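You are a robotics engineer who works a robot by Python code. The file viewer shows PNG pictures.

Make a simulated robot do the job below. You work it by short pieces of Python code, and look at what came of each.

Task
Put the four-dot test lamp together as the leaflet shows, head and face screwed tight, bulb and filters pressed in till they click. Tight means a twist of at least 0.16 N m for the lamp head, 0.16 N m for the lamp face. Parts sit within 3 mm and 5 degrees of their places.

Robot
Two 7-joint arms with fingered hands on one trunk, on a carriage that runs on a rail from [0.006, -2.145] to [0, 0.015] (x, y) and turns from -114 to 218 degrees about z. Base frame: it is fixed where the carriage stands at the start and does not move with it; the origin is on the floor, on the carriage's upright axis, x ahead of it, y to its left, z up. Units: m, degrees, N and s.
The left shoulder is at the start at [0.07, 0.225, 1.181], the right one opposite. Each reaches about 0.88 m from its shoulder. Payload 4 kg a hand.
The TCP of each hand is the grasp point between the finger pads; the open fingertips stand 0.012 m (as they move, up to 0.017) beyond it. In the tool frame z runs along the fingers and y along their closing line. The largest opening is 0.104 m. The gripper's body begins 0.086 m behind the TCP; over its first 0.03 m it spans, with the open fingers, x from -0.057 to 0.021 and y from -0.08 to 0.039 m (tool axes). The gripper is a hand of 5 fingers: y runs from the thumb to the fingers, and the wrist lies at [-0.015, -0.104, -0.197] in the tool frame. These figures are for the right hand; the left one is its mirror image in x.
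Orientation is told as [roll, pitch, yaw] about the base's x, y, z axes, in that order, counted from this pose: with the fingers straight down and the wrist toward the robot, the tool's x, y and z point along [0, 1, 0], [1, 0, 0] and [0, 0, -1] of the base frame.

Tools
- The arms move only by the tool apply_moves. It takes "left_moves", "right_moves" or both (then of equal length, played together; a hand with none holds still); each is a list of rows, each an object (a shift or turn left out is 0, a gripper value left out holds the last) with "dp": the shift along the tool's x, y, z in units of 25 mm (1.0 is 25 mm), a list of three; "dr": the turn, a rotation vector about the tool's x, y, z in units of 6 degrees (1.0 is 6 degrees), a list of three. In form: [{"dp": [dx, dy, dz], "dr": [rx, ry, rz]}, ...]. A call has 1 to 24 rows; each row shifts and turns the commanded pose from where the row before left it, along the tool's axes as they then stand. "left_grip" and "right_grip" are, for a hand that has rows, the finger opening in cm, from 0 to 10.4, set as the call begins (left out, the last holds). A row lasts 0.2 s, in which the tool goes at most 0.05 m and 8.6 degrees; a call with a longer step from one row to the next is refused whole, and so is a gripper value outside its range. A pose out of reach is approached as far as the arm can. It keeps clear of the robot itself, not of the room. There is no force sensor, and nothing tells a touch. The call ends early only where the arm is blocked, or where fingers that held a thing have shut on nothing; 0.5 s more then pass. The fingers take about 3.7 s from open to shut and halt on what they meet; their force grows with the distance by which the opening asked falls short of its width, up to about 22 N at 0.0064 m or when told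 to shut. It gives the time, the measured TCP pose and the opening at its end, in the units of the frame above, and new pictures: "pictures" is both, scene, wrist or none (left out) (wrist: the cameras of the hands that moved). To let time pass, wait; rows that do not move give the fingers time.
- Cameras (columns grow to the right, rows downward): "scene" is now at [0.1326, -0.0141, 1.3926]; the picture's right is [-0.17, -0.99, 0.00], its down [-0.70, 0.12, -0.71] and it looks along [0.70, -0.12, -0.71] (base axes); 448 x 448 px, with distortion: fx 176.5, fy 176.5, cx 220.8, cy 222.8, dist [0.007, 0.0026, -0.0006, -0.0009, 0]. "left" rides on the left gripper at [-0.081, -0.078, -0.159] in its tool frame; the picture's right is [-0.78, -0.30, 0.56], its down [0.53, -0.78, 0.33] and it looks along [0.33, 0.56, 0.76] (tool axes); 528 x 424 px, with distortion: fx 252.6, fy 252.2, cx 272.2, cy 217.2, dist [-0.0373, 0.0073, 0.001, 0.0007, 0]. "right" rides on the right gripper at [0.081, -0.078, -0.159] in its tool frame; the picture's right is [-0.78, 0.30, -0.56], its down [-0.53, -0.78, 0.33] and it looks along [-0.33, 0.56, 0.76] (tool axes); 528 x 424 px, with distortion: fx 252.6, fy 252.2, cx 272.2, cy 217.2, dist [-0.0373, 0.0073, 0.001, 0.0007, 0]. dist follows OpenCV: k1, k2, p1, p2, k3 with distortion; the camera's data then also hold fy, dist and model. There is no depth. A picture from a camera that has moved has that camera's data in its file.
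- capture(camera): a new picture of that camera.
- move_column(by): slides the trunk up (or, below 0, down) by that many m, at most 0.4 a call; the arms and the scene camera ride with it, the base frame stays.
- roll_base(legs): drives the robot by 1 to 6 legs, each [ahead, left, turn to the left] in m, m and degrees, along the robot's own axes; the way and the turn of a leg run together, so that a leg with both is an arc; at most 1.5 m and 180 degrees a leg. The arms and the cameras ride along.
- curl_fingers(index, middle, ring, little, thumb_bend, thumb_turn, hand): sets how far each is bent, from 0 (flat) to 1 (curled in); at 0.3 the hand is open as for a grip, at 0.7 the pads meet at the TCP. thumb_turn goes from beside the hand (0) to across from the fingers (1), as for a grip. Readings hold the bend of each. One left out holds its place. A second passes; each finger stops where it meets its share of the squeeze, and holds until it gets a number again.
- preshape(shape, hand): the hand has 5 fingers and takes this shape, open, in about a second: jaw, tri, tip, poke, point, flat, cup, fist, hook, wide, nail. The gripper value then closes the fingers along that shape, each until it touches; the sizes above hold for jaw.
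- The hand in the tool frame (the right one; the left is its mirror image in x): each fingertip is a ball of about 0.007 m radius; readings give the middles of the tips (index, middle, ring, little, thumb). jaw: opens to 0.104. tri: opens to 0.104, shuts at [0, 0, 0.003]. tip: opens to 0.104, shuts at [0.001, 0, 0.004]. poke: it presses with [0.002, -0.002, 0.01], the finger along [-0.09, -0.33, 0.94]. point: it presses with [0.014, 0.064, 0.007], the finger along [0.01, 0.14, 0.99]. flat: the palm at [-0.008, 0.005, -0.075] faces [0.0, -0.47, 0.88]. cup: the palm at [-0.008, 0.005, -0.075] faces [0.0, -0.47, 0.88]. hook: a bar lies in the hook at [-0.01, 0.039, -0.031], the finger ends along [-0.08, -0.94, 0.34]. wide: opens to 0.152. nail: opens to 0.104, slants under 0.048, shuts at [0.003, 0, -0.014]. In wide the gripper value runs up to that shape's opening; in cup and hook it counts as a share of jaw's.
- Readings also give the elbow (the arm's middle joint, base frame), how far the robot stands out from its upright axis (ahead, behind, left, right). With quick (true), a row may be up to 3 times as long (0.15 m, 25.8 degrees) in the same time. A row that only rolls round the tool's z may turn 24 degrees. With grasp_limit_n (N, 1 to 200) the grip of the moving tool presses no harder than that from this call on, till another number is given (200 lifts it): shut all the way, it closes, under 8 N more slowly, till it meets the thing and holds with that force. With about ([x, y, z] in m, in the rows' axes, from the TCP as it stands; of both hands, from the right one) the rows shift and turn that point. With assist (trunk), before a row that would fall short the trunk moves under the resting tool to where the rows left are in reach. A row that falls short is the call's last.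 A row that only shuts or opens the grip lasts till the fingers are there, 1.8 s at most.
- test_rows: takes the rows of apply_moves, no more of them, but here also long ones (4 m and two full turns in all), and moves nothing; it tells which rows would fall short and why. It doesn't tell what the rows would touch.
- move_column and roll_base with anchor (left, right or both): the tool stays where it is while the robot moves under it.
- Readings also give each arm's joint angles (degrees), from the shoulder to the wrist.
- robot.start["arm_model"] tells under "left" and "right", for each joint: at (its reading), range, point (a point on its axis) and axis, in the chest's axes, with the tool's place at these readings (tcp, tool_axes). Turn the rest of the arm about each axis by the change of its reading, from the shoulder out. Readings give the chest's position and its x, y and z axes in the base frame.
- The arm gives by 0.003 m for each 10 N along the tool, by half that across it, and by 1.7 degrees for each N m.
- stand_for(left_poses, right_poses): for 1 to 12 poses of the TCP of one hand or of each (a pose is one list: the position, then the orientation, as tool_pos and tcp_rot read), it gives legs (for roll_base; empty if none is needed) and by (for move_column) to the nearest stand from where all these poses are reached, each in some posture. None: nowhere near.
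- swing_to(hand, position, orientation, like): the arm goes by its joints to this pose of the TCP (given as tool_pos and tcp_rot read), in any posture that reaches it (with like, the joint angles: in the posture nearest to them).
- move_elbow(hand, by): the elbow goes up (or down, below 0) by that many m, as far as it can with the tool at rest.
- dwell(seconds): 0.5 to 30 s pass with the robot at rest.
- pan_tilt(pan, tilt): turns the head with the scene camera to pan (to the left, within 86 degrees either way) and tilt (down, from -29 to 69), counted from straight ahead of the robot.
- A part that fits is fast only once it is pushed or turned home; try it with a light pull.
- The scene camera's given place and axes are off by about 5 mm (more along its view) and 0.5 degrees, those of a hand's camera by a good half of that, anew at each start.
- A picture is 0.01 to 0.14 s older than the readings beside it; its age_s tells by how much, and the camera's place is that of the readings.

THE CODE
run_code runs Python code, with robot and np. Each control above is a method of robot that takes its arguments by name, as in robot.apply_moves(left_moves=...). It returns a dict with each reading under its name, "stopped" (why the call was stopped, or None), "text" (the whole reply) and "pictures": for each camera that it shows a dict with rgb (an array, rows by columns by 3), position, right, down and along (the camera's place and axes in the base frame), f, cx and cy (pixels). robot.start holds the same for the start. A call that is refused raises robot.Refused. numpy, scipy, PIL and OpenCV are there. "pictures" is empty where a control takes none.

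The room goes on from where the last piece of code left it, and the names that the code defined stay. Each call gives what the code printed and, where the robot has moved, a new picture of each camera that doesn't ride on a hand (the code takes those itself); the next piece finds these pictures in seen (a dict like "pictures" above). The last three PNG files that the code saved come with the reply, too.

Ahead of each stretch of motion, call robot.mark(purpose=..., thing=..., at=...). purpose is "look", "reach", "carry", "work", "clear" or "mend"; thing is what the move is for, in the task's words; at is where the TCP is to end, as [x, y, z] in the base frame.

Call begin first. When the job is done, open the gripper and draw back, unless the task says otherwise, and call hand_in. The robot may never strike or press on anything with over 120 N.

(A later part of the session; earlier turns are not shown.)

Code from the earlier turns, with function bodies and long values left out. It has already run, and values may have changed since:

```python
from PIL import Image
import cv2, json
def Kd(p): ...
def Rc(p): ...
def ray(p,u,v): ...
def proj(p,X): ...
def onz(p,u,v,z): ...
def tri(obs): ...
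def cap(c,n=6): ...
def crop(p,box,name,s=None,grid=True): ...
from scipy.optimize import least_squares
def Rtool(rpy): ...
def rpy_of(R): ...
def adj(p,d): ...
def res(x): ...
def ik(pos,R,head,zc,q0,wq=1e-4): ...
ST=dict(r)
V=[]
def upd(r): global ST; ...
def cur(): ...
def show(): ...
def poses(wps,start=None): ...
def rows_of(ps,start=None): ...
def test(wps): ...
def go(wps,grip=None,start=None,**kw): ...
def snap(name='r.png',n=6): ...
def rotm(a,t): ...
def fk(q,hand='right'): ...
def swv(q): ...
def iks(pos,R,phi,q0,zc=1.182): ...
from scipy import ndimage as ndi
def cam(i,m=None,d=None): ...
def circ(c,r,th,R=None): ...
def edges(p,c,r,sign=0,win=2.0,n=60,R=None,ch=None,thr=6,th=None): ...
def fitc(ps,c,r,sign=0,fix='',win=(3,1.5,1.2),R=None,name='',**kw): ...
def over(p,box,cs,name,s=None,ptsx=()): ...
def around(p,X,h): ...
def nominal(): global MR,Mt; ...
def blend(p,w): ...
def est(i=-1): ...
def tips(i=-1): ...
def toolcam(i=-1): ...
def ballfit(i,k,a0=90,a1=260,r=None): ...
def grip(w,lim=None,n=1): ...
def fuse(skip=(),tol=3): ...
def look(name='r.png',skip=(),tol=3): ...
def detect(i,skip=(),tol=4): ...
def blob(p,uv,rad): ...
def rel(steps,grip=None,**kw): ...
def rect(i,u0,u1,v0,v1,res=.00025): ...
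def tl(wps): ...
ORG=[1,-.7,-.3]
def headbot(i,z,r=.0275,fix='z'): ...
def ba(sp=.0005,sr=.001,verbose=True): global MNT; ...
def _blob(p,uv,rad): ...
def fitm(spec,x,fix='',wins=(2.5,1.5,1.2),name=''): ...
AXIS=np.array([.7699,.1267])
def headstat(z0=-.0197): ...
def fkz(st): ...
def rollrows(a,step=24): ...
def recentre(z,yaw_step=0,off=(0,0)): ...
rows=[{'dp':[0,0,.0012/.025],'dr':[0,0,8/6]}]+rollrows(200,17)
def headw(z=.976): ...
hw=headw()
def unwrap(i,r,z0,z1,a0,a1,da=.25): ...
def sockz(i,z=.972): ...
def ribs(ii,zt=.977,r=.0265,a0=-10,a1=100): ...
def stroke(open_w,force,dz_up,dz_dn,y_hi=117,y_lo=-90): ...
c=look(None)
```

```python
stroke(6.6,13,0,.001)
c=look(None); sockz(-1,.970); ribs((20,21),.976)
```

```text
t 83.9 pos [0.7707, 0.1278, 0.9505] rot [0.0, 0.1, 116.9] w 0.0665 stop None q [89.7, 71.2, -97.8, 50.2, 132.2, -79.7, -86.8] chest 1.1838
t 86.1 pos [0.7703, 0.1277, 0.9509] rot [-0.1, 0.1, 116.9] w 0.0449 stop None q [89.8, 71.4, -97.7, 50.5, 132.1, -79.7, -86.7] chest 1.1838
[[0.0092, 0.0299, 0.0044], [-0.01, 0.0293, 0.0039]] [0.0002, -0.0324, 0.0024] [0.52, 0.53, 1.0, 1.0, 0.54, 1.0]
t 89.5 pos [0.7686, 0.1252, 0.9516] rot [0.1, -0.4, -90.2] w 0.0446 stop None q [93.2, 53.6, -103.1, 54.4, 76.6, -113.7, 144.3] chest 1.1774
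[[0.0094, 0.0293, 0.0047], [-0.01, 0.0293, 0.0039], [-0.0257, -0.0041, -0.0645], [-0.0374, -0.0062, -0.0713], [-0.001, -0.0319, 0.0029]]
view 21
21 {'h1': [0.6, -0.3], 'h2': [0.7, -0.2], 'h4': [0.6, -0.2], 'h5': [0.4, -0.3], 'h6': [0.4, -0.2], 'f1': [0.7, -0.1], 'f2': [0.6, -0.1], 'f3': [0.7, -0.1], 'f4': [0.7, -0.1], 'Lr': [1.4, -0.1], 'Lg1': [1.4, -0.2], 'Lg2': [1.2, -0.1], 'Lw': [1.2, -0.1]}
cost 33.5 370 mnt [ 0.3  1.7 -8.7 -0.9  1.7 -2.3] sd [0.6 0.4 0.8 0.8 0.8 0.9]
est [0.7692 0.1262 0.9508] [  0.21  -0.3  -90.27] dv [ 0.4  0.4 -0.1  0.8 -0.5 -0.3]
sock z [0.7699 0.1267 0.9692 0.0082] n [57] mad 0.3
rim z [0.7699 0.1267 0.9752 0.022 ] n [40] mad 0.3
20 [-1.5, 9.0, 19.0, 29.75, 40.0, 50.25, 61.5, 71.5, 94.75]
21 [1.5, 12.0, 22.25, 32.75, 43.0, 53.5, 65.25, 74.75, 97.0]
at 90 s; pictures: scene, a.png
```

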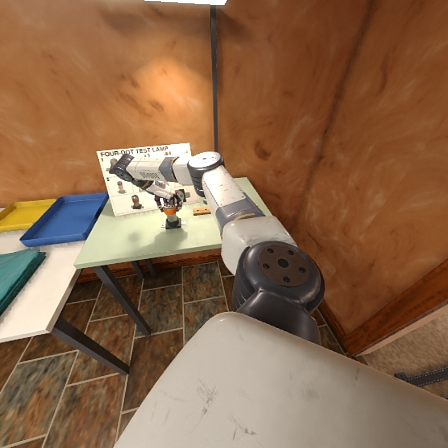

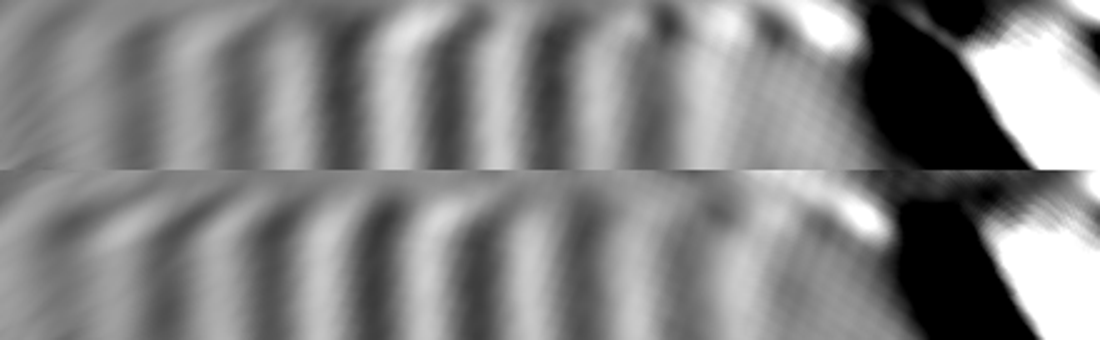

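```python
stroke(6.6,13,0,.001)
c=look(None); sockz(-1,.9685); ribs((21,22),.975)
```

```text
t 93.1 pos [0.7716, 0.1287, 0.9522] rot [0.0, -0.6, 117.2] w 0.0678 stop None q [92.1, 71.1, -101.4, 49.9, 134.5, -79.6, -87.7] chest 1.1828
t 94.8 pos [0.7717, 0.1286, 0.952] rot [0.1, -0.3, 117.1] w 0.0454 stop None q [92.2, 70.9, -101.5, 50.0, 134.1, -79.5, -87.3] chest 1.1829
[[0.0087, 0.0295, 0.0043], [-0.009, 0.0282, 0.0044]] [-0.0006, -0.0332, 0.0026] [0.53, 0.54, 0.98, 1.0, 0.52, 1.0]
t 98.0 pos [0.7684, 0.1258, 0.9514] rot [0.0, 0.1, -89.7] w 0.0436 stop None q [94.1, 53.6, -105.6, 54.6, 78.4, -112.1, 144.2] chest 1.1827
[[0.0091, 0.03, 0.0039], [-0.009, 0.0282, 0.0044], [-0.0253, -0.0035, -0.0657], [-0.0368, -0.006, -0.0711], [-0.0015, -0.0326, 0.0026]]
view 22
22 {'h1': [0.3, 0.2], 'h2': [0.2, 0.2], 'h4': [0.2, 0.1], 'h5': [0.1, 0.1], 'h6': [0.1, 0.1], 'f1': [0.3, 0.3], 'f2': [0.2, 0.4], 'f3': [0.1, 0.3], 'f4': [0.2, 0.2], 'Lr': [0.7, 0.6], 'Lg1': [0.7, 0.6], 'Lg2': [0.6, 0.6], 'Lw': [0.5, 0.6]}
cost 35.3 396 mnt [ 0.3  1.6 -8.8 -1.   1.6 -2.3] sd [0.6 0.4 0.8 0.8 0.8 0.9]
est [0.7688 0.1257 0.9511] [ 2.000e-02  1.200e-01 -8.975e+01] dv [ 0.4 -0.   0.2  0.3 -0.5 -0.7]
sock z [0.7699 0.1267 0.9684 0.0082] n [59] mad 0.39
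rim z [0.7699 0.1267 0.9743 0.0219] n [42] mad 0.43
21 [1.5, 12.25, 22.5, 32.75, 43.0, 53.5, 65.0, 75.0, 97.5]
22 [-3.25, 6.5, 17.25, 27.75, 37.75, 48.5, 59.0, 70.0, 98.25]
at 98 s; pictures: scene, a.png
```

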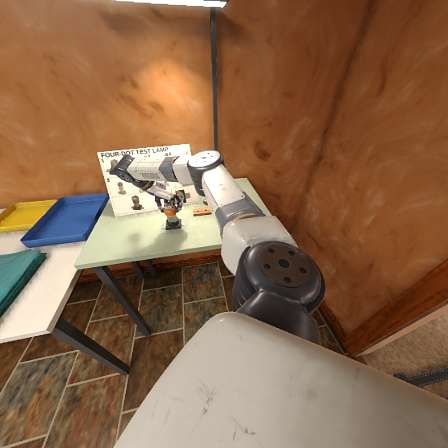

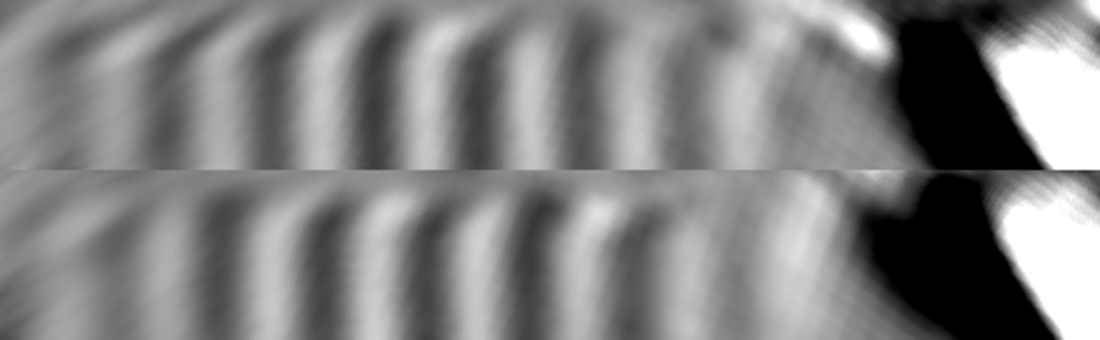

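```python
PER=360/34
def phase(i,zt):
    w=unwrap(i,.0265,zt-.018,zt-.032,8,8+4*PER)[...,0].mean(0); w=w-np.polyval(np.polyfit(np.arange(len(w)),w,2),np.arange(len(w))); a=8+.25*np.arange(len(w))
    return np.angle(np.sum(w*np.exp(2j*np.pi*a/PER)))/2/np.pi*PER
for it in range(2):
    stroke(6.6,13,0,.001)
    c=look(None); z1=sockz(-2,.968-.001*it); z2=sockz(-1,.967-.001*it)
    d=(phase(-1,z2[1])-phase(-2,z1[1])+207+PER/2)%PER-PER/2
    print('drop',z1[0]-z2[0],'phase err',d)
    if abs(d)>2.2 or z1[0]-z2[0]<.0005: break
ribs((-2,-1),z2[1])
```

```text
t 101.5 pos [0.7721, 0.1291, 0.9502] rot [-0.1, -0.4, 116.9] w 0.0676 stop None q [95.4, 70.7, -106.8, 49.8, 136.7, -78.8, -88.2] chest 1.1796
t 103.3 pos [0.7721, 0.1292, 0.9502] rot [0.1, -0.3, 116.7] w 0.0449 stop None q [95.3, 70.6, -106.7, 49.8, 136.6, -78.7, -87.8] chest 1.18
[[0.0091, 0.0301, 0.0042], [-0.0079, 0.0285, 0.0036]] [-0.0001, -0.0321, 0.003] [0.52, 0.54, 0.99, 1.0, 0.52, 1.0]
t 106.7 pos [0.7628, 0.1192, 0.9518] rot [1.1, -0.6, -88.9] w 0.0215 stop None q [94.5, 54.6, -106.7, 57.3, 78.0, -112.0, 145.2] chest 1.1818
[[0.011, 0.0226, 0.005], [-0.0083, 0.0207, 0.005], [-0.0248, -0.0049, -0.0658], [-0.0369, -0.0051, -0.0706], [-0.0267, -0.007, -0.0057]]
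view 23
23 {'h1': [-0.2, -0.5], 'h2': [-0.2, -0.4], 'h4': [-0.2, -0.3], 'h5': [-0.1, -0.2], 'h6': [0.0, -0.2], 'f1': [0.0, -0.5], 'f2': [0.0, -0.4], 'f3': [-0.2, -0.5], 'f4': [-0.2, -0.5], 'Lr': [-0.2, -0.8], 'Lg1': [-0.2, -0.9], 'Lg2': [-0.2, -0.8], 'Lw': [-0.2, -0.8]}
cost 37.9 422 mnt [ 0.3  1.7 -8.8 -0.9  1.6 -2.2] sd [0.6 0.4 0.8 0.8 0.8 0.9]
est [0.7624 0.1189 0.9521] [  1.    -0.6  -88.89] dv [-0.4  0.3  0.   0.   0.5  0.5]
sock z [0.7699 0.1267 0.9684 0.0082] n [59] mad 0.33
rim z [0.7699 0.1267 0.9743 0.0219] n [41] mad 0.38
sock z [0.7699 0.1267 0.9678 0.0082] n [59] mad 0.3
rim z [0.7699 0.1267 0.9738 0.0221] n [52] mad 0.3
drop 0.0006135735793413311 phase err 3.6461215460773913
-2 [-3.5, 6.5, 17.25, 27.5, 37.75, 48.25, 59.0, 69.75]
-1 [-6.5, 4.5, 15.0, 25.0, 36.0, 46.25, 56.75, 68.5, 81.75, 93.75]
at 107 s; pictures: scene, a.png
```

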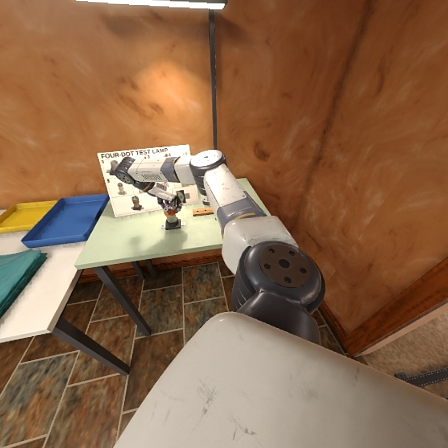

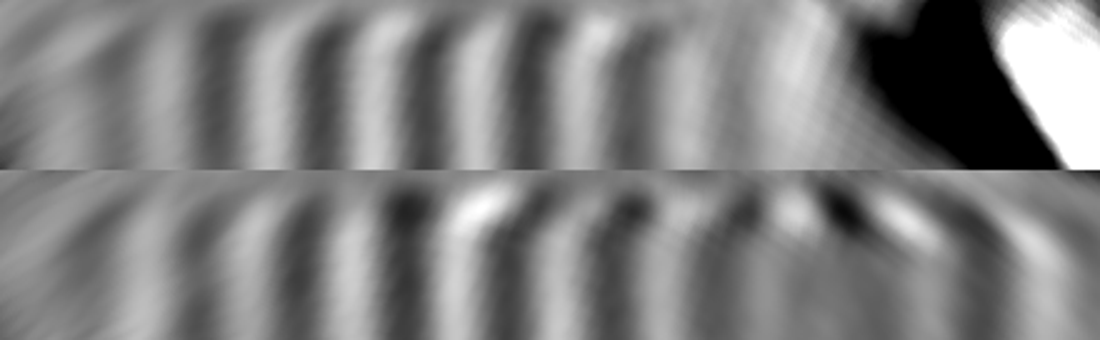

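```python
print(ST['right_bend'],ST['chest position'],ST['chest axes'],ST['robot x, y, heading'])
crop(V[-1],(0,0,528,424),'r.png',2)
over(c,(170,190,350,340),[[*AXIS,.9738,.0217]],'a.png',7,ptsx=tips());
t,R=est(); print(R.T@(np.r_[AXIS,t[2]]-t))
```

```text
[0.57, 0.6, 1.0, 1.0, 0.62, 1.0] [-0.0049, -0.004, 1.1818] [[0.5454, 0.8382, 0.0056], [-0.8382, 0.5454, -0.0027], [-0.0054, -0.0032, 1.0]] [-0.0012, -0.005, 57.0]
[ 7.65341937e-03 -7.62470923e-03  5.36463162e-05]
at 107 s; pictures: r.png, a.png
```

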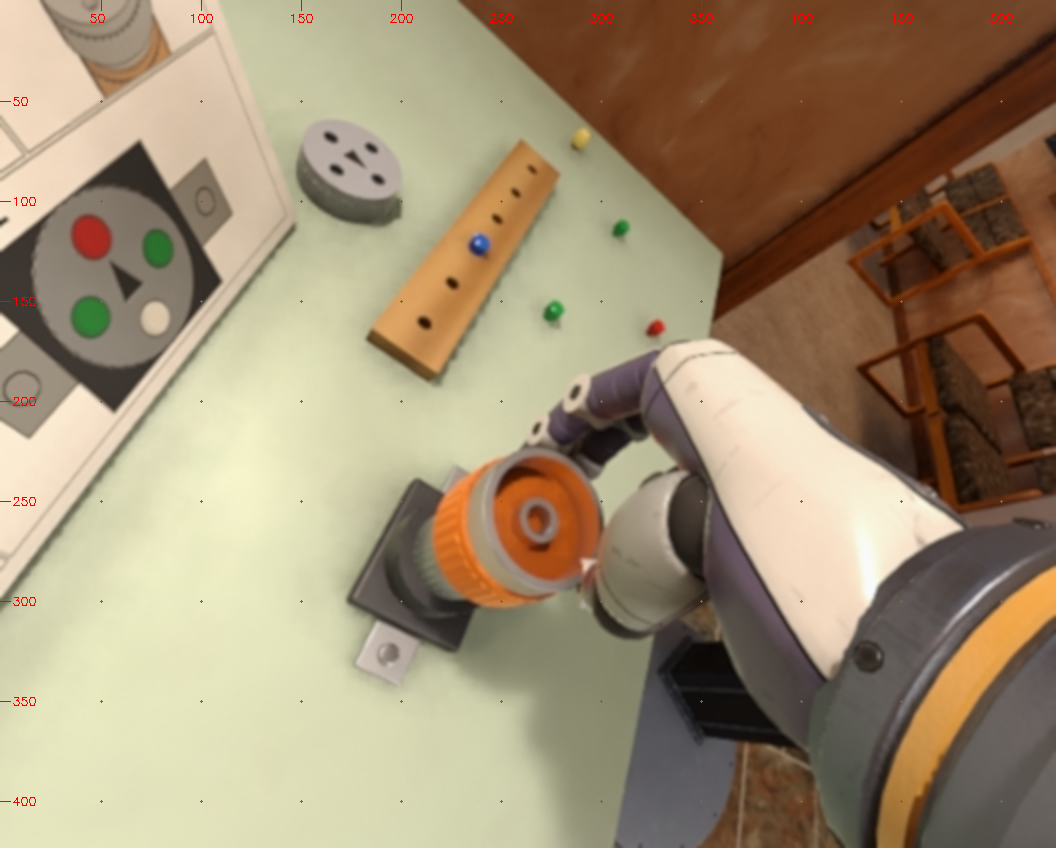

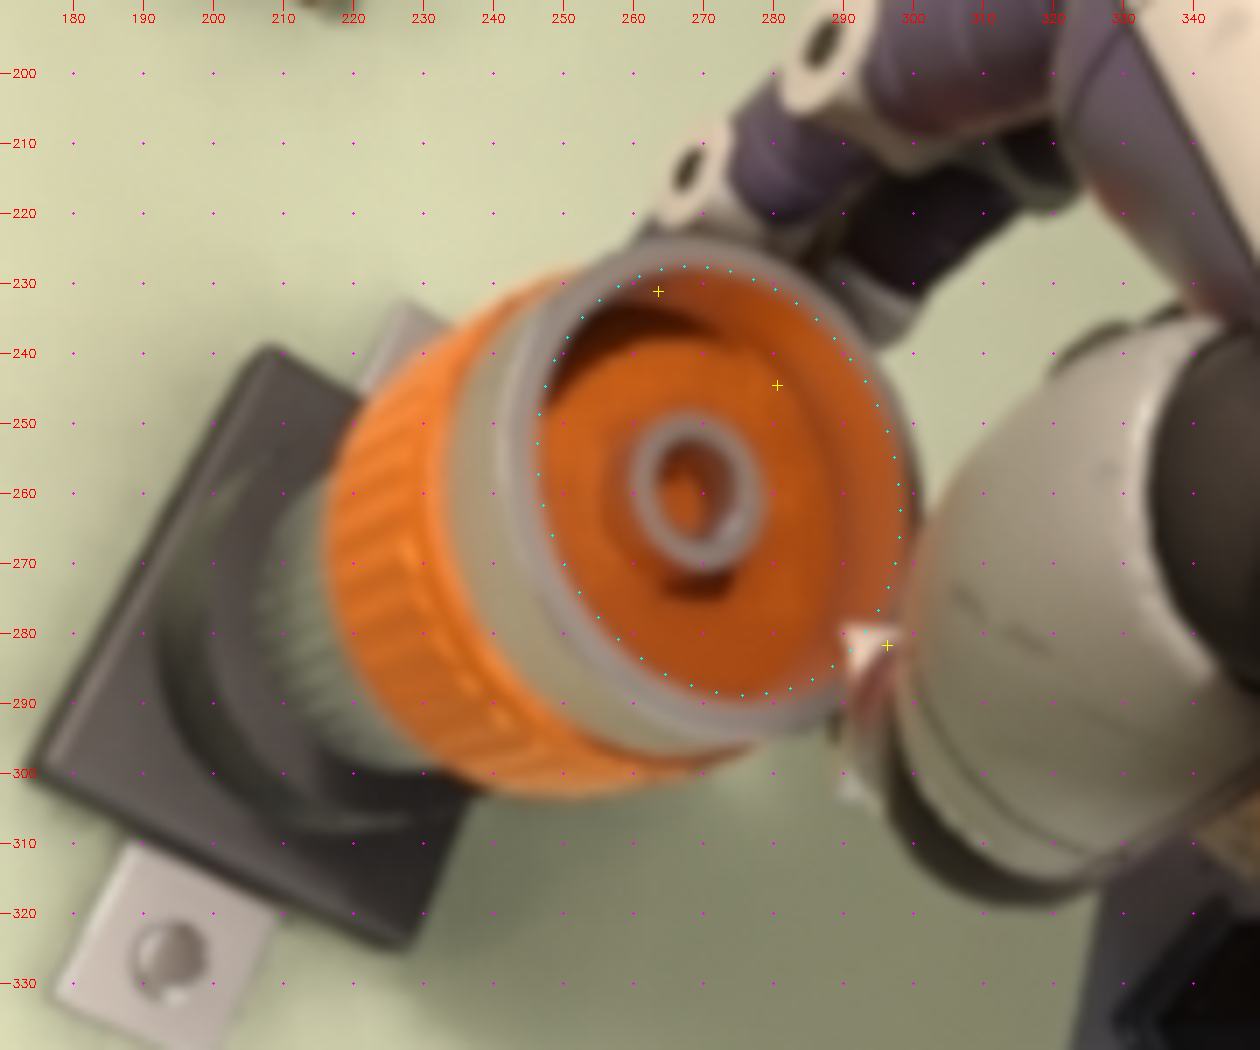

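```python
robot.mark(purpose='clear',thing='lamp head',at=[*AXIS,1.0])
grip(8.0)
c=look(None); z2=sockz(-1,.9678); print(phase(-2,z2[1]),phase(-1,z2[1]))
over(c,(170,190,350,340),[[*AXIS,.9738,.0217]],'a.png',7,ptsx=tips());
```

```text
t 108.0 pos [0.7725, 0.1283, 0.9491] rot [-0.2, -0.1, -90.0] w 0.0809 stop None q [94.1, 52.5, -106.3, 52.6, 78.8, -112.0, 143.4] chest 1.1824
[[0.0096, 0.0469, 0.0032], [-0.0095, 0.047, 0.0042]] [0.0, -0.0479, 0.0038] [0.39, 0.39, 0.95, 0.96, 0.39, 0.98]
view 24
24 {'h1': [-0.0, 0.5], 'h2': [-0.1, 0.4], 'h4': [-0.0, 0.2], 'h5': [0.0, 0.3], 'h6': [-0.0, 0.3], 'f1': [-0.2, 0.3], 'f2': [-0.3, 0.3], 'f3': [-0.2, 0.3], 'f4': [-0.2, 0.3], 'Lr': [-0.4, 0.8], 'Lg1': [-0.4, 0.9], 'Lg2': [-0.3, 0.7], 'Lw': [-0.3, 0.9]}
cost 40.1 448 mnt [ 0.3  1.6 -8.8 -1.   1.6 -2.3] sd [0.6 0.4 0.8 0.8 0.8 0.9]
est [0.7723 0.1281 0.949 ] [ -0.2   -0.15 -90.06] dv [ 0.2 -0.6 -0.   0.  -0.2 -0.6]
sock z [0.7699 0.1267 0.968  0.0078] n [44] mad 0.35
rim z [0.7699 0.1267 0.9742 0.0217] n [35] mad 0.49
4.168607042842631 4.719472362863291
at 108 s; pictures: scene, a.png
```

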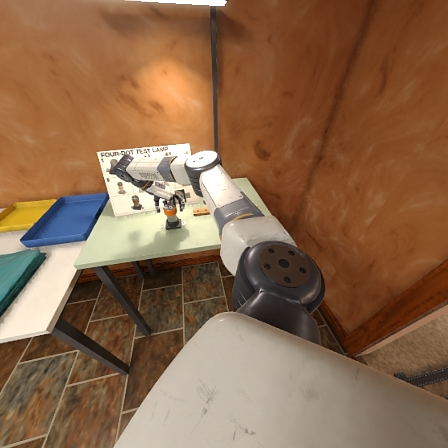

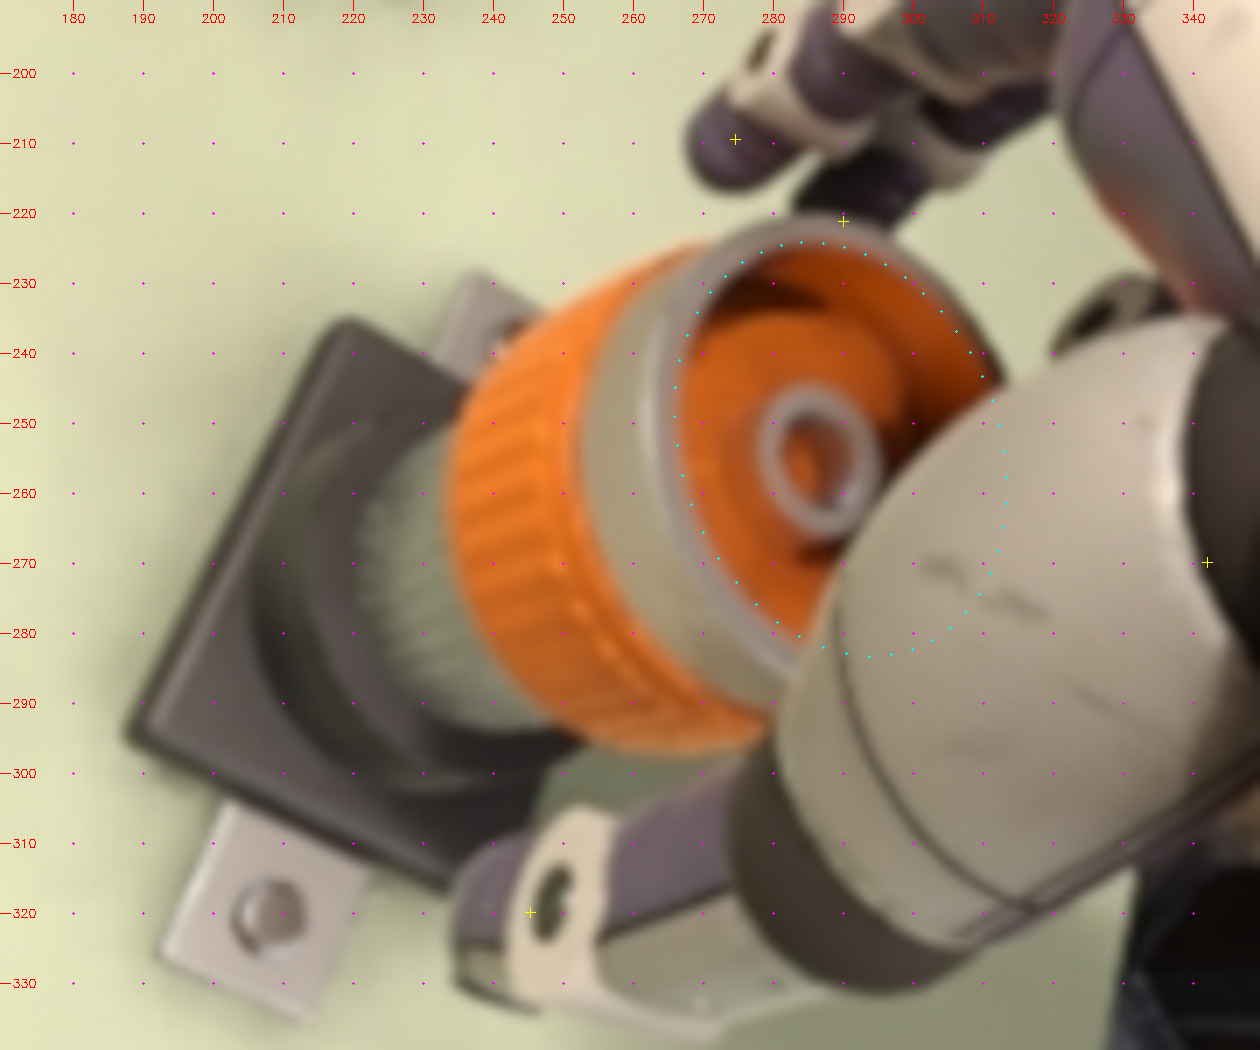

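```python
C=[cam(i) for i in range(len(V))]
SM={}
for k,obs in {'bulb':[(0,239.7,161.3),(16,280.3,58.6),(23,290.2,68.8)],'red':[(4,169.3,332.7),(5,204,339),(16,321.3,155)],'g1':[(4,167,235),(5,196,204),(9,311.7,394.5),(16,271,149.3)],'g2':[(3,239.6,294),(0,199.3,165),(16,302.3,104.6)],'white':[(3,278.2,150.6),(4,242.6,123.2),(5,277.3,79.5),(0,192,53.6)]}.items():
    SM[k],e=tri([(C[i],u,v) for i,u,v in obs]); print(k,SM[k].round(4),e)
ims=[over(C[i],around(C[i],SM[k]-[0,0,.002],15),[],None,12) for k,i in [('bulb',16),('bulb',23),('g1',11),('g1',16),('red',16),('white',5),('g1',9),('red',5)]]
Image.fromarray(np.vstack([np.hstack(ims[:4]),np.hstack(ims[4:])])).save('a.png')
wp=[([.772,.127,.995],[0,0,-80],.023),([.785,.03,1.01],[0,0,-50],.035),([.812,-.24,.96],[0,0,-20],.045),([.819,-.296,.925],[0,0,-15],.025)]
test(wp)
```

```text
bulb [ 0.8206 -0.2939  0.8718] [0.0, 0.0001, 0.0001]
red [ 0.6805 -0.1433  0.8698] [0.0002, 0.0001, 0.0002]
g1 [ 0.7704 -0.0773  0.8705] [0.0004, 0.0006, 0.001, 0.0001]
g2 [ 0.7464 -0.2255  0.8701] [0.0003, 0.0002, 0.0001]
white [ 1.0164 -0.0594  0.8713] [0.0003, 0.0005, 0.0003, 0.0003]
every row is in reach
right fingertips at the last pose, as now bent (base frame): [[0.865, -0.3, 0.921], [0.861, -0.317, 0.921], [0.804, -0.319, 0.98], [0.801, -0.329, 0.987], [0.771, -0.284, 0.922]]
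at 108 s; pictures: scene, a.png
```

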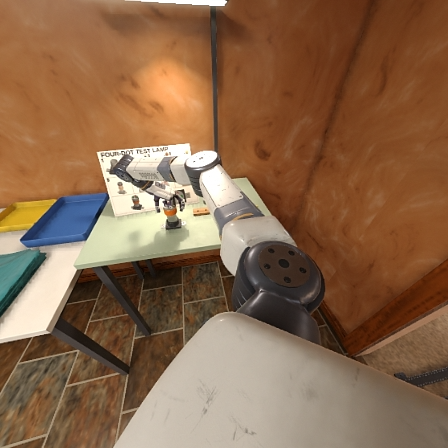

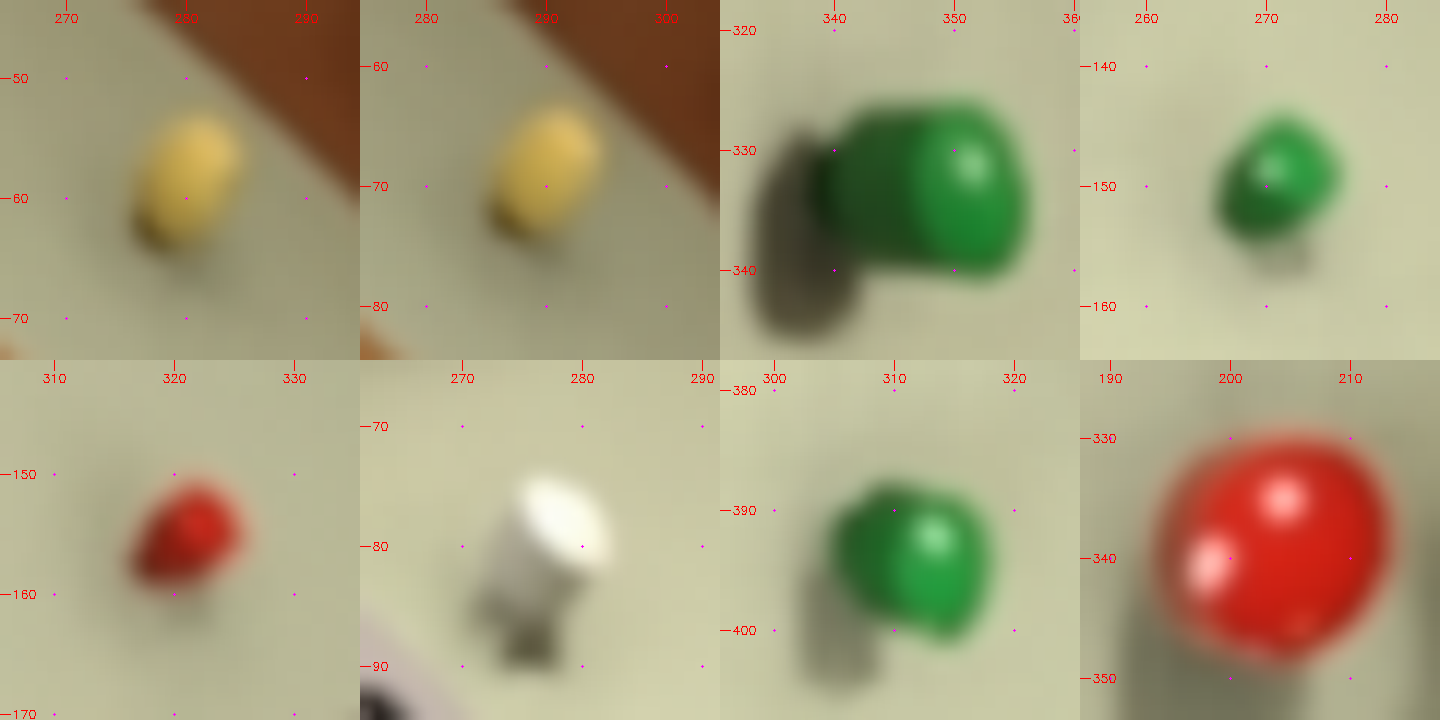

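```python
robot.mark(purpose='reach',thing='bulb',at=[.8206,-.294,.876])
wp[-1]=([.8206,-.294,.93],[0,0,-15],.025)
go(wp,start=est())
r=upd(robot.preshape(shape='tip',hand='right')); print(r['right_bend'],r['right_fingertips'])
go([([.8206,-.294,.897],[0,0,-15],.003)],grip=2.8)
print(ST['right_bend'],ST['right_fingertips'])
c=look()
over(c,around(c,SM['bulb']+[0,0,.012],50),[],'a.png',10,ptsx=tips()+[SM['bulb']]);
```

```text
t 111.8 pos [0.8198, -0.2944, 0.9297] rot [0.0, 0.3, -14.9] w 0.0809 stop None q [113.1, 120.8, -104.5, 78.0, 57.4, -61.6, 34.9] chest 1.1823
  err mm [-0.8 -0.4 -0.3] rows 16
[0.32, 0.91, 0.95, 0.96, 0.33, 0.97] [[0.0011, 0.0587, 0.0023], [-0.0102, -0.0018, -0.0436], [-0.0249, -0.0067, -0.0546], [-0.0364, -0.0077, -0.0618], [0.0002, -0.0593, 0.0018]]
t 115.5 pos [0.8213, -0.294, 0.898] rot [0.1, -0.4, -14.9] w 0.0283 stop None q [115.2, 120.8, -110.7, 76.6, 56.1, -56.8, 36.9] chest 1.1799
  err mm [0.7 0.  1. ] rows 11
[0.59, 0.93, 0.95, 0.96, 0.59, 1.0] [[-0.0001, 0.0217, 0.0034], [-0.0092, -0.0033, -0.0469], [-0.0249, -0.0067, -0.0546], [-0.0364, -0.0077, -0.0618], [-0.0004, -0.0222, 0.003]]
view 25
25 {'h5': [-0.8, 1.2], 'h6': [-0.5, 1.2]}
cost 41.3 452 mnt [ 0.3  1.5 -8.8 -1.3  1.7 -1.8] sd [0.6 0.4 0.8 0.7 0.8 0.8]
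est [ 0.8222 -0.2934  0.8974] [  0.09  -0.37 -14.93] dv [ 0.6 -0.   0.1 -0.  -0.4 -0. ]
at 116 s; pictures: scene, r.png, a.png
```

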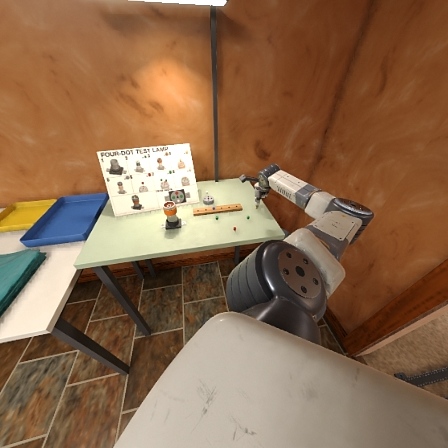

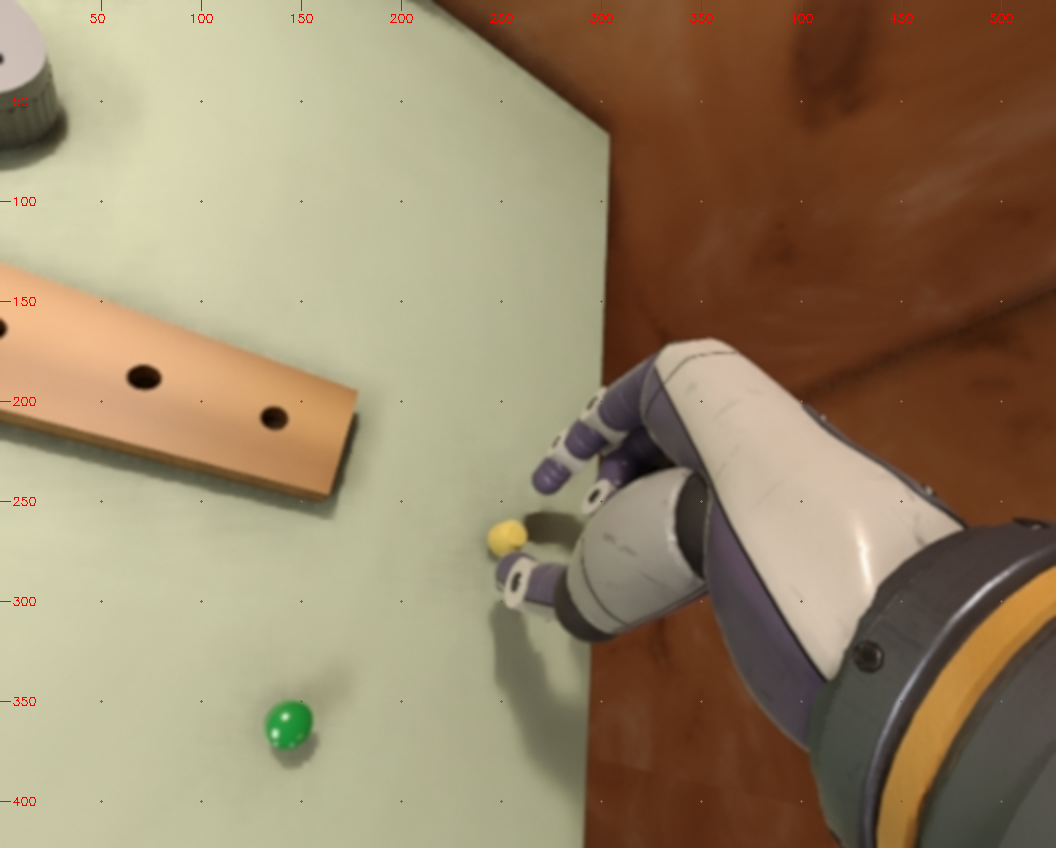

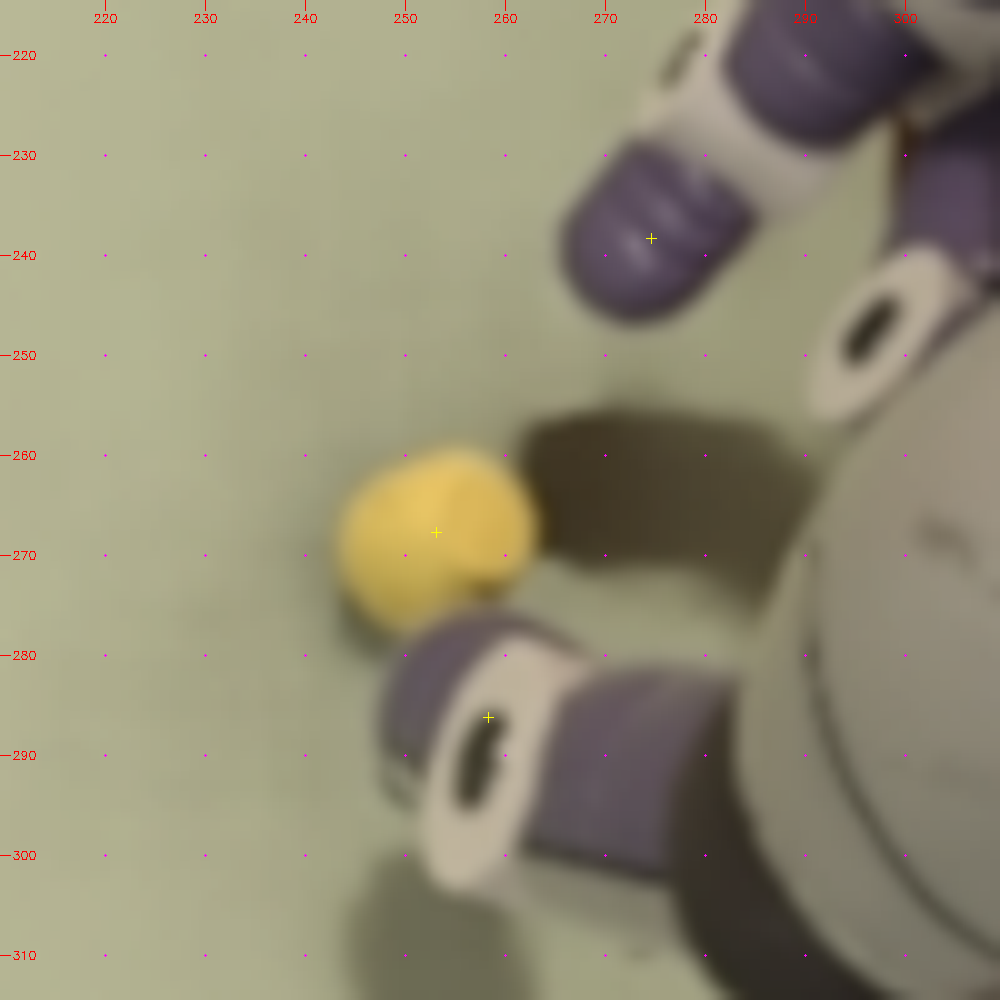

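```python
C=[cam(i) for i in range(len(V))]
bt=fitc([cam(3),cam(4),cam(5)],[.7435,-.1485,.918],.0164,-1,name='batt')
ZT=fitc([cam(3),cam(4),cam(5)],[*bt[:2],.860],.0165,1,fix='xyr',th=np.radians(np.linspace(90,190,20)),name='bottom')[2]
def alpha(p,X,col,h=None):
    z=(X-p['position'])@p['along']; h=h or int(.014*252/z+4)
    u=proj(p,X)[0].round().astype(int); w=p['avg'][u[1]-h:u[1]+h+1,u[0]-h:u[0]+h+1]; yy,xx=np.mgrid[u[1]-h:u[1]+h+1,u[0]-h:u[0]+h+1]
    bd=np.concatenate([w[0],w[-1],w[:,0],w[:,-1]]); bg=np.median(bd,0); n=w/bg
    s={'y':n[...,0]-n[...,2],'g':n[...,1]-n[...,0],'r':n[...,0]-n[...,1]}[col]
    loc=ndi.maximum_filter(s,5); a=np.clip(s/np.maximum(loc,.35*s.max()),0,1)
    K,d=Kd(p); x=cv2.undistortPoints(np.stack([xx,yy],-1).reshape(-1,1,2).astype(float),K,d).reshape(-1,2); D=np.c_[x,np.ones(len(x))]@Rc(p).T
    wt=~ndi.binary_dilation((n[...,2]/n[...,1]>1.12)&(col!='r')|(n[...,2]/n[...,1]>1.12)&(n[...,0]/n[...,2]<1.2),iterations=1)
    return dict(a=a,D=D,o=np.array(p['position']),wt=wt,w=w,px=z/252,xx=xx,yy=yy,p=p)
def render(A,base,prof,R=None):
    S_=6; h,w=A['a'].shape; m=np.zeros((h*S_,w*S_),np.uint8); th=np.linspace(0,2*np.pi,32,endpoint=False); R=np.eye(3) if R is None else R
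    U=[(proj(A['p'],circ(np.array(base)+R[:,2]*z,r,th,R))-[A['xx'][0,0],A['yy'][0,0]]+.5)*S_-.5 for z,r in prof]
    for u0,u1 in zip(U[:-1],U[1:]): cv2.fillConvexPoly(m,cv2.convexHull((np.r_[u0,u1]*16).astype(np.int32)),255,cv2.LINE_8,4)
    return ndi.gaussian_filter(m.reshape(h,S_,w,S_).mean((1,3))/255,.7)
def sil(As,fn,x0,sd,name):
    x0=np.array(x0,float)*1000; sd=np.array(sd)*1000
    def f(y):
        x=x0+y-10
        return np.concatenate([((render(A,*fn(x/1000))-A['a'])*A['wt']).ravel()/.3 for A in As]+[(y-10)/sd])
    s=least_squares(f,np.full(len(x0),10.),diff_step=.02,jac='3-point',max_nfev=15); x=(x0+s.x-10)/1000; print(name,x.round(4),round(s.cost,1)); return x
def showsil(As,fn,x,name='a.png'):
    ims=[]
    for A in As:
        im=cv2.resize(A['w'].astype(np.uint8),(360,360),interpolation=cv2.INTER_CUBIC); m=cv2.resize(render(A,*fn(x)),(360,360),interpolation=cv2.INTER_CUBIC)
        cv2.drawContours(im,cv2.findContours((m>.5).astype(np.uint8),0,1)[0],-1,(0,255,255),1); ims.append(np.vstack([im,np.dstack([cv2.resize((A['a']*A['wt']*255).astype(np.uint8),(360,360))]*3)]))
    Image.fromarray(np.hstack(ims)).save(name)
As=[alpha(C[i],SM['bulb'],'y') for i in (0,16,23,25)]
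fb=lambda x:([x[0],x[1],ZT],[(0,.0045),(x[2],.0045),(x[2]+1e-5,x[3]),(x[4],x[3]),(x[5],x[6])])
xb=sil(As,fb,[*SM['bulb'][:2],.006,.007,.014,.02,.005],[.003,.003,.002,.002,.003,.003,.002],'bulb'); showsil(As,fb,xb)
ff=lambda x:([x[0],x[1],ZT],[(0,.0035),(x[2],.0035),(x[2]+1e-5,x[3]),(x[4],x[7]),(x[5],x[6])])
As=[alpha(C[i],SM['g1'],'g') for i in (5,9,11,16)]
xg=sil(As,ff,[*SM['g1'][:2],.005,.006,.012,.015,.004,.007],[.003,.003,.002,.002,.003,.003,.002,.002],'g1'); showsil(As,ff,xg,'b.png')
```

```text
batt [ 0.7428 -0.1486  0.9189  0.0163] n [60, 58, 36] mad 0.1
bottom [ 0.7428 -0.1486  0.8617  0.0165] n [20, 20, 20] mad 0.2
bulb [ 0.8204 -0.2944  0.0036  0.0065  0.0135  0.0189  0.0048] 920.9
g1 [ 0.7701 -0.0773  0.0031  0.0049  0.013   0.0145  0.0044  0.0059] 207.3
at 116 s; pictures: a.png, b.png
```

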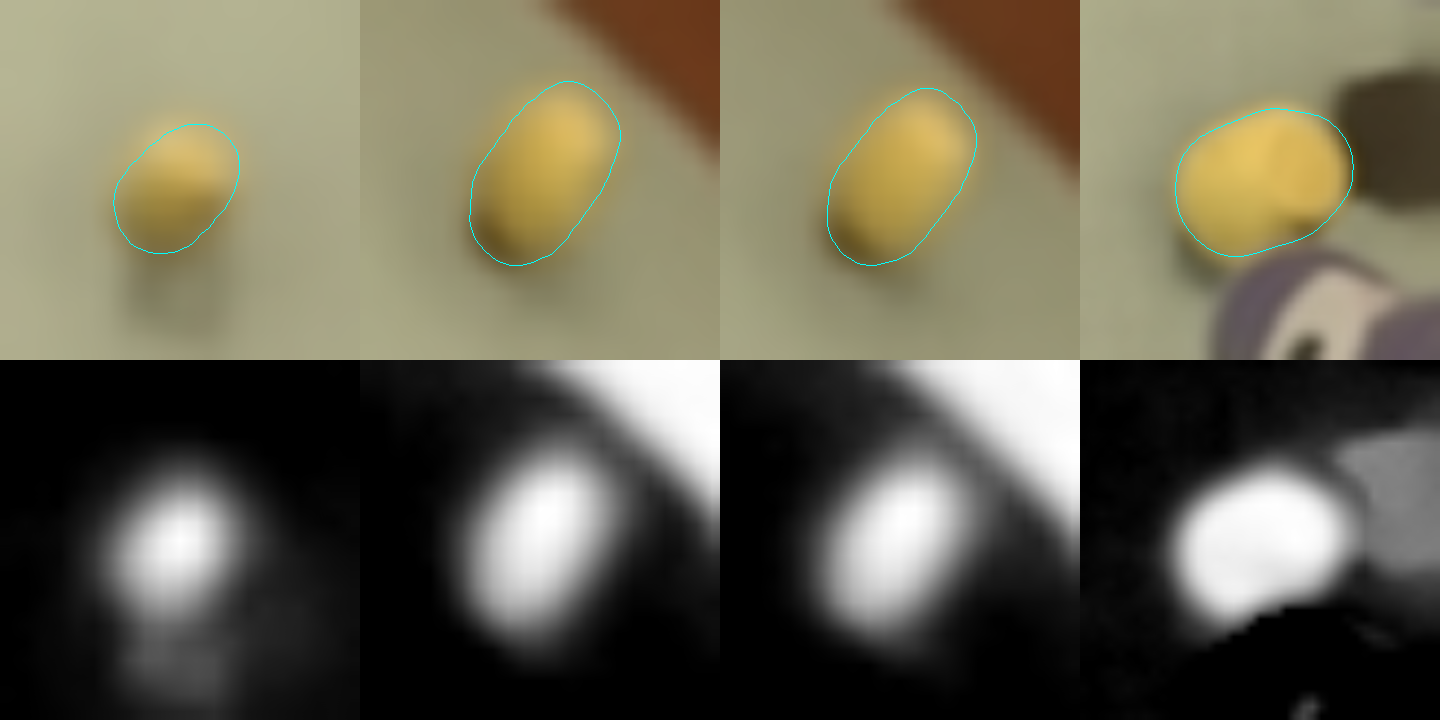

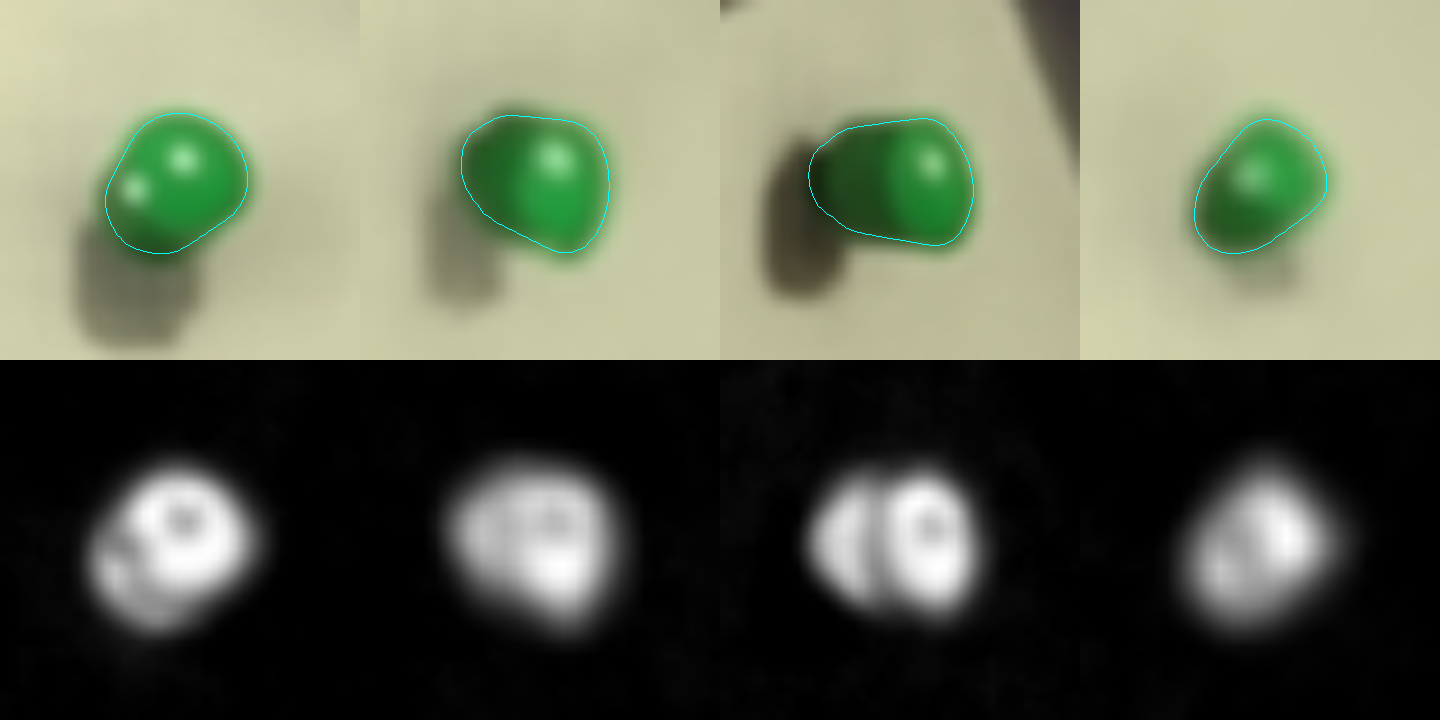

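```python
BP=[(0,.0045),(.004,.0045),(.00401,.0066),(.0135,.0066),(.0189,.0048)]
FP=[(0,.0035),(.004,.0035),(.00401,.0058),(.013,.0059),(.0146,.004)]
def locate(k,col,prof,i=-1,name='b.png'):
    A=alpha(cam(i),SM[k],col); fn=lambda x:([x[0],x[1],ZT],prof); x=sil([A],fn,SM[k][:2],[.003,.003],k); showsil([A],fn,x,name)
    t,R=est(i); xt=R.T@(np.r_[x,ZT]-t); print(k,'foot in tool',xt.round(4)); return x,xt
x,xt=locate('bulb','y',BP)
go([([*x,.886],[0,0,-15],.006),([*x,.8775],[0,0,-15],.003)],start=est(),grip=2.3)
print(ST['right_fingertips'])
c=look(None); x,xt=locate('bulb','y',BP)
over(c,around(c,SM['bulb']+[0,0,.004],40),[],'a.png',10,ptsx=tips()+[[*x,ZT+.013]]);
```

```text
bulb [ 0.8203 -0.2942] 267.3
bulb foot in tool [-0.0013 -0.0019  0.0357]
t 116.9 pos [0.8193, -0.2944, 0.8765] rot [0.1, 0.1, -14.9] w 0.0218 stop None q [115.7, 121.0, -113.9, 75.9, 56.2, -54.5, 37.8] chest 1.18
  err mm [-1.  -0.2 -1. ] rows 5
[[0.0, 0.018, 0.0041], [-0.0092, -0.0033, -0.0469], [-0.0253, -0.0059, -0.0557], [-0.0364, -0.0077, -0.0618], [-0.0005, -0.0199, 0.0028]]
view 26
26 {'h5': [1.2, -0.4], 'h6': [0.6, -0.4]}
cost 42.1 456 mnt [ 0.3  1.6 -8.8 -1.2  1.6 -2. ] sd [0.6 0.4 0.8 0.6 0.8 0.7]
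est [ 0.8197 -0.2942  0.8773] [  0.06   0.14 -14.87] dv [-0.3  0.2  0.2  0.1  0.2  0.1]
code48:12: RuntimeWarning: divide by zero encountered in divide
  wt=~ndi.binary_dilation((n[...,2]/n[...,1]>1.12)&(col!='r')|(n[...,2]/n[...,1]>1.12)&(n[...,0]/n[...,2]<1.2),iterations=1)
bulb [ 0.8205 -0.294 ] 271.6
bulb foot in tool [0.0004 0.0007 0.0156]
at 117 s; pictures: scene, b.png, a.png
```

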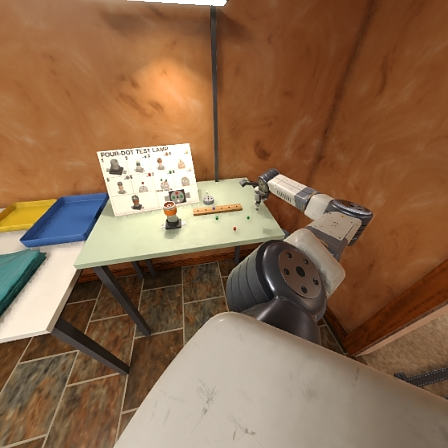

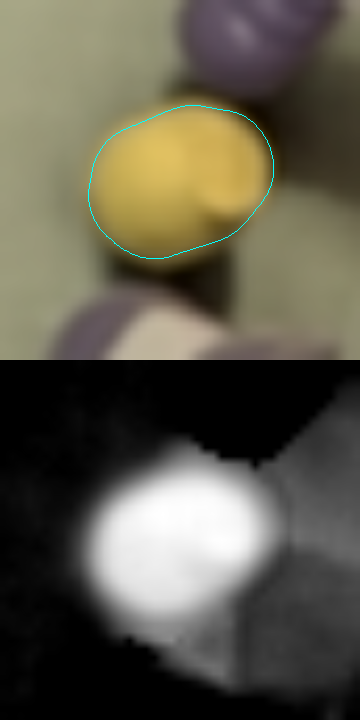

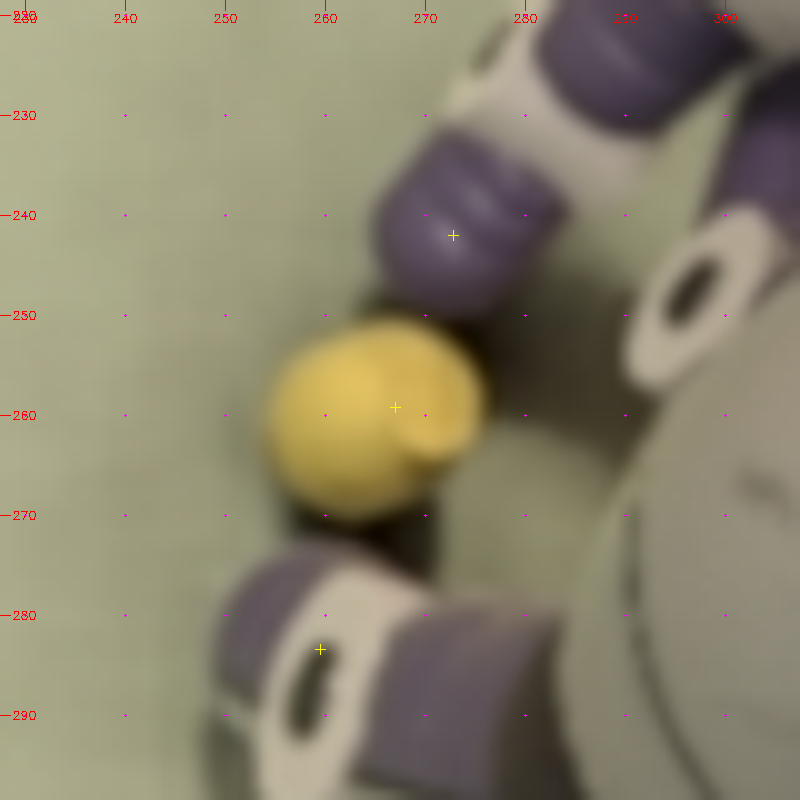

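```python
grip(0,7)
c=look(None); x,xt=locate('bulb','y',BP)
a=over(toolcam(-2),(230,220,310,300),[],None,8); b=over(toolcam(),(230,220,310,300),[],None,8,ptsx=ST['right_fingertips']); Image.fromarray(np.hstack([a,b])).save('a.png')
```

```text
t 118.3 pos [0.8191, -0.2946, 0.8763] rot [0.1, 0.1, -14.9] w 0.0092 stop None q [115.7, 121.0, -113.9, 75.9, 56.2, -54.4, 37.7] chest 1.18
[[0.0006, 0.0104, 0.0038], [-0.0099, -0.0039, -0.0516]] [0.0002, -0.0135, 0.0031] [0.66, 0.96, 0.98, 0.99, 0.65, 1.0]
view 27
27 {'h5': [0.9, -0.3], 'h6': [0.5, -0.3]}
cost 42.6 460 mnt [ 0.2  1.7 -8.8 -1.1  1.6 -2. ] sd [0.6 0.4 0.8 0.6 0.8 0.7]
est [ 0.8195 -0.2944  0.877 ] [  0.06   0.14 -14.87] dv [-0.3  0.2  0.1  0.1  0.1  0.1]
bulb [ 0.8202 -0.2939] 323.0
bulb foot in tool [0.0006 0.0006 0.0153]
at 118 s; pictures: scene, b.png, a.png
```

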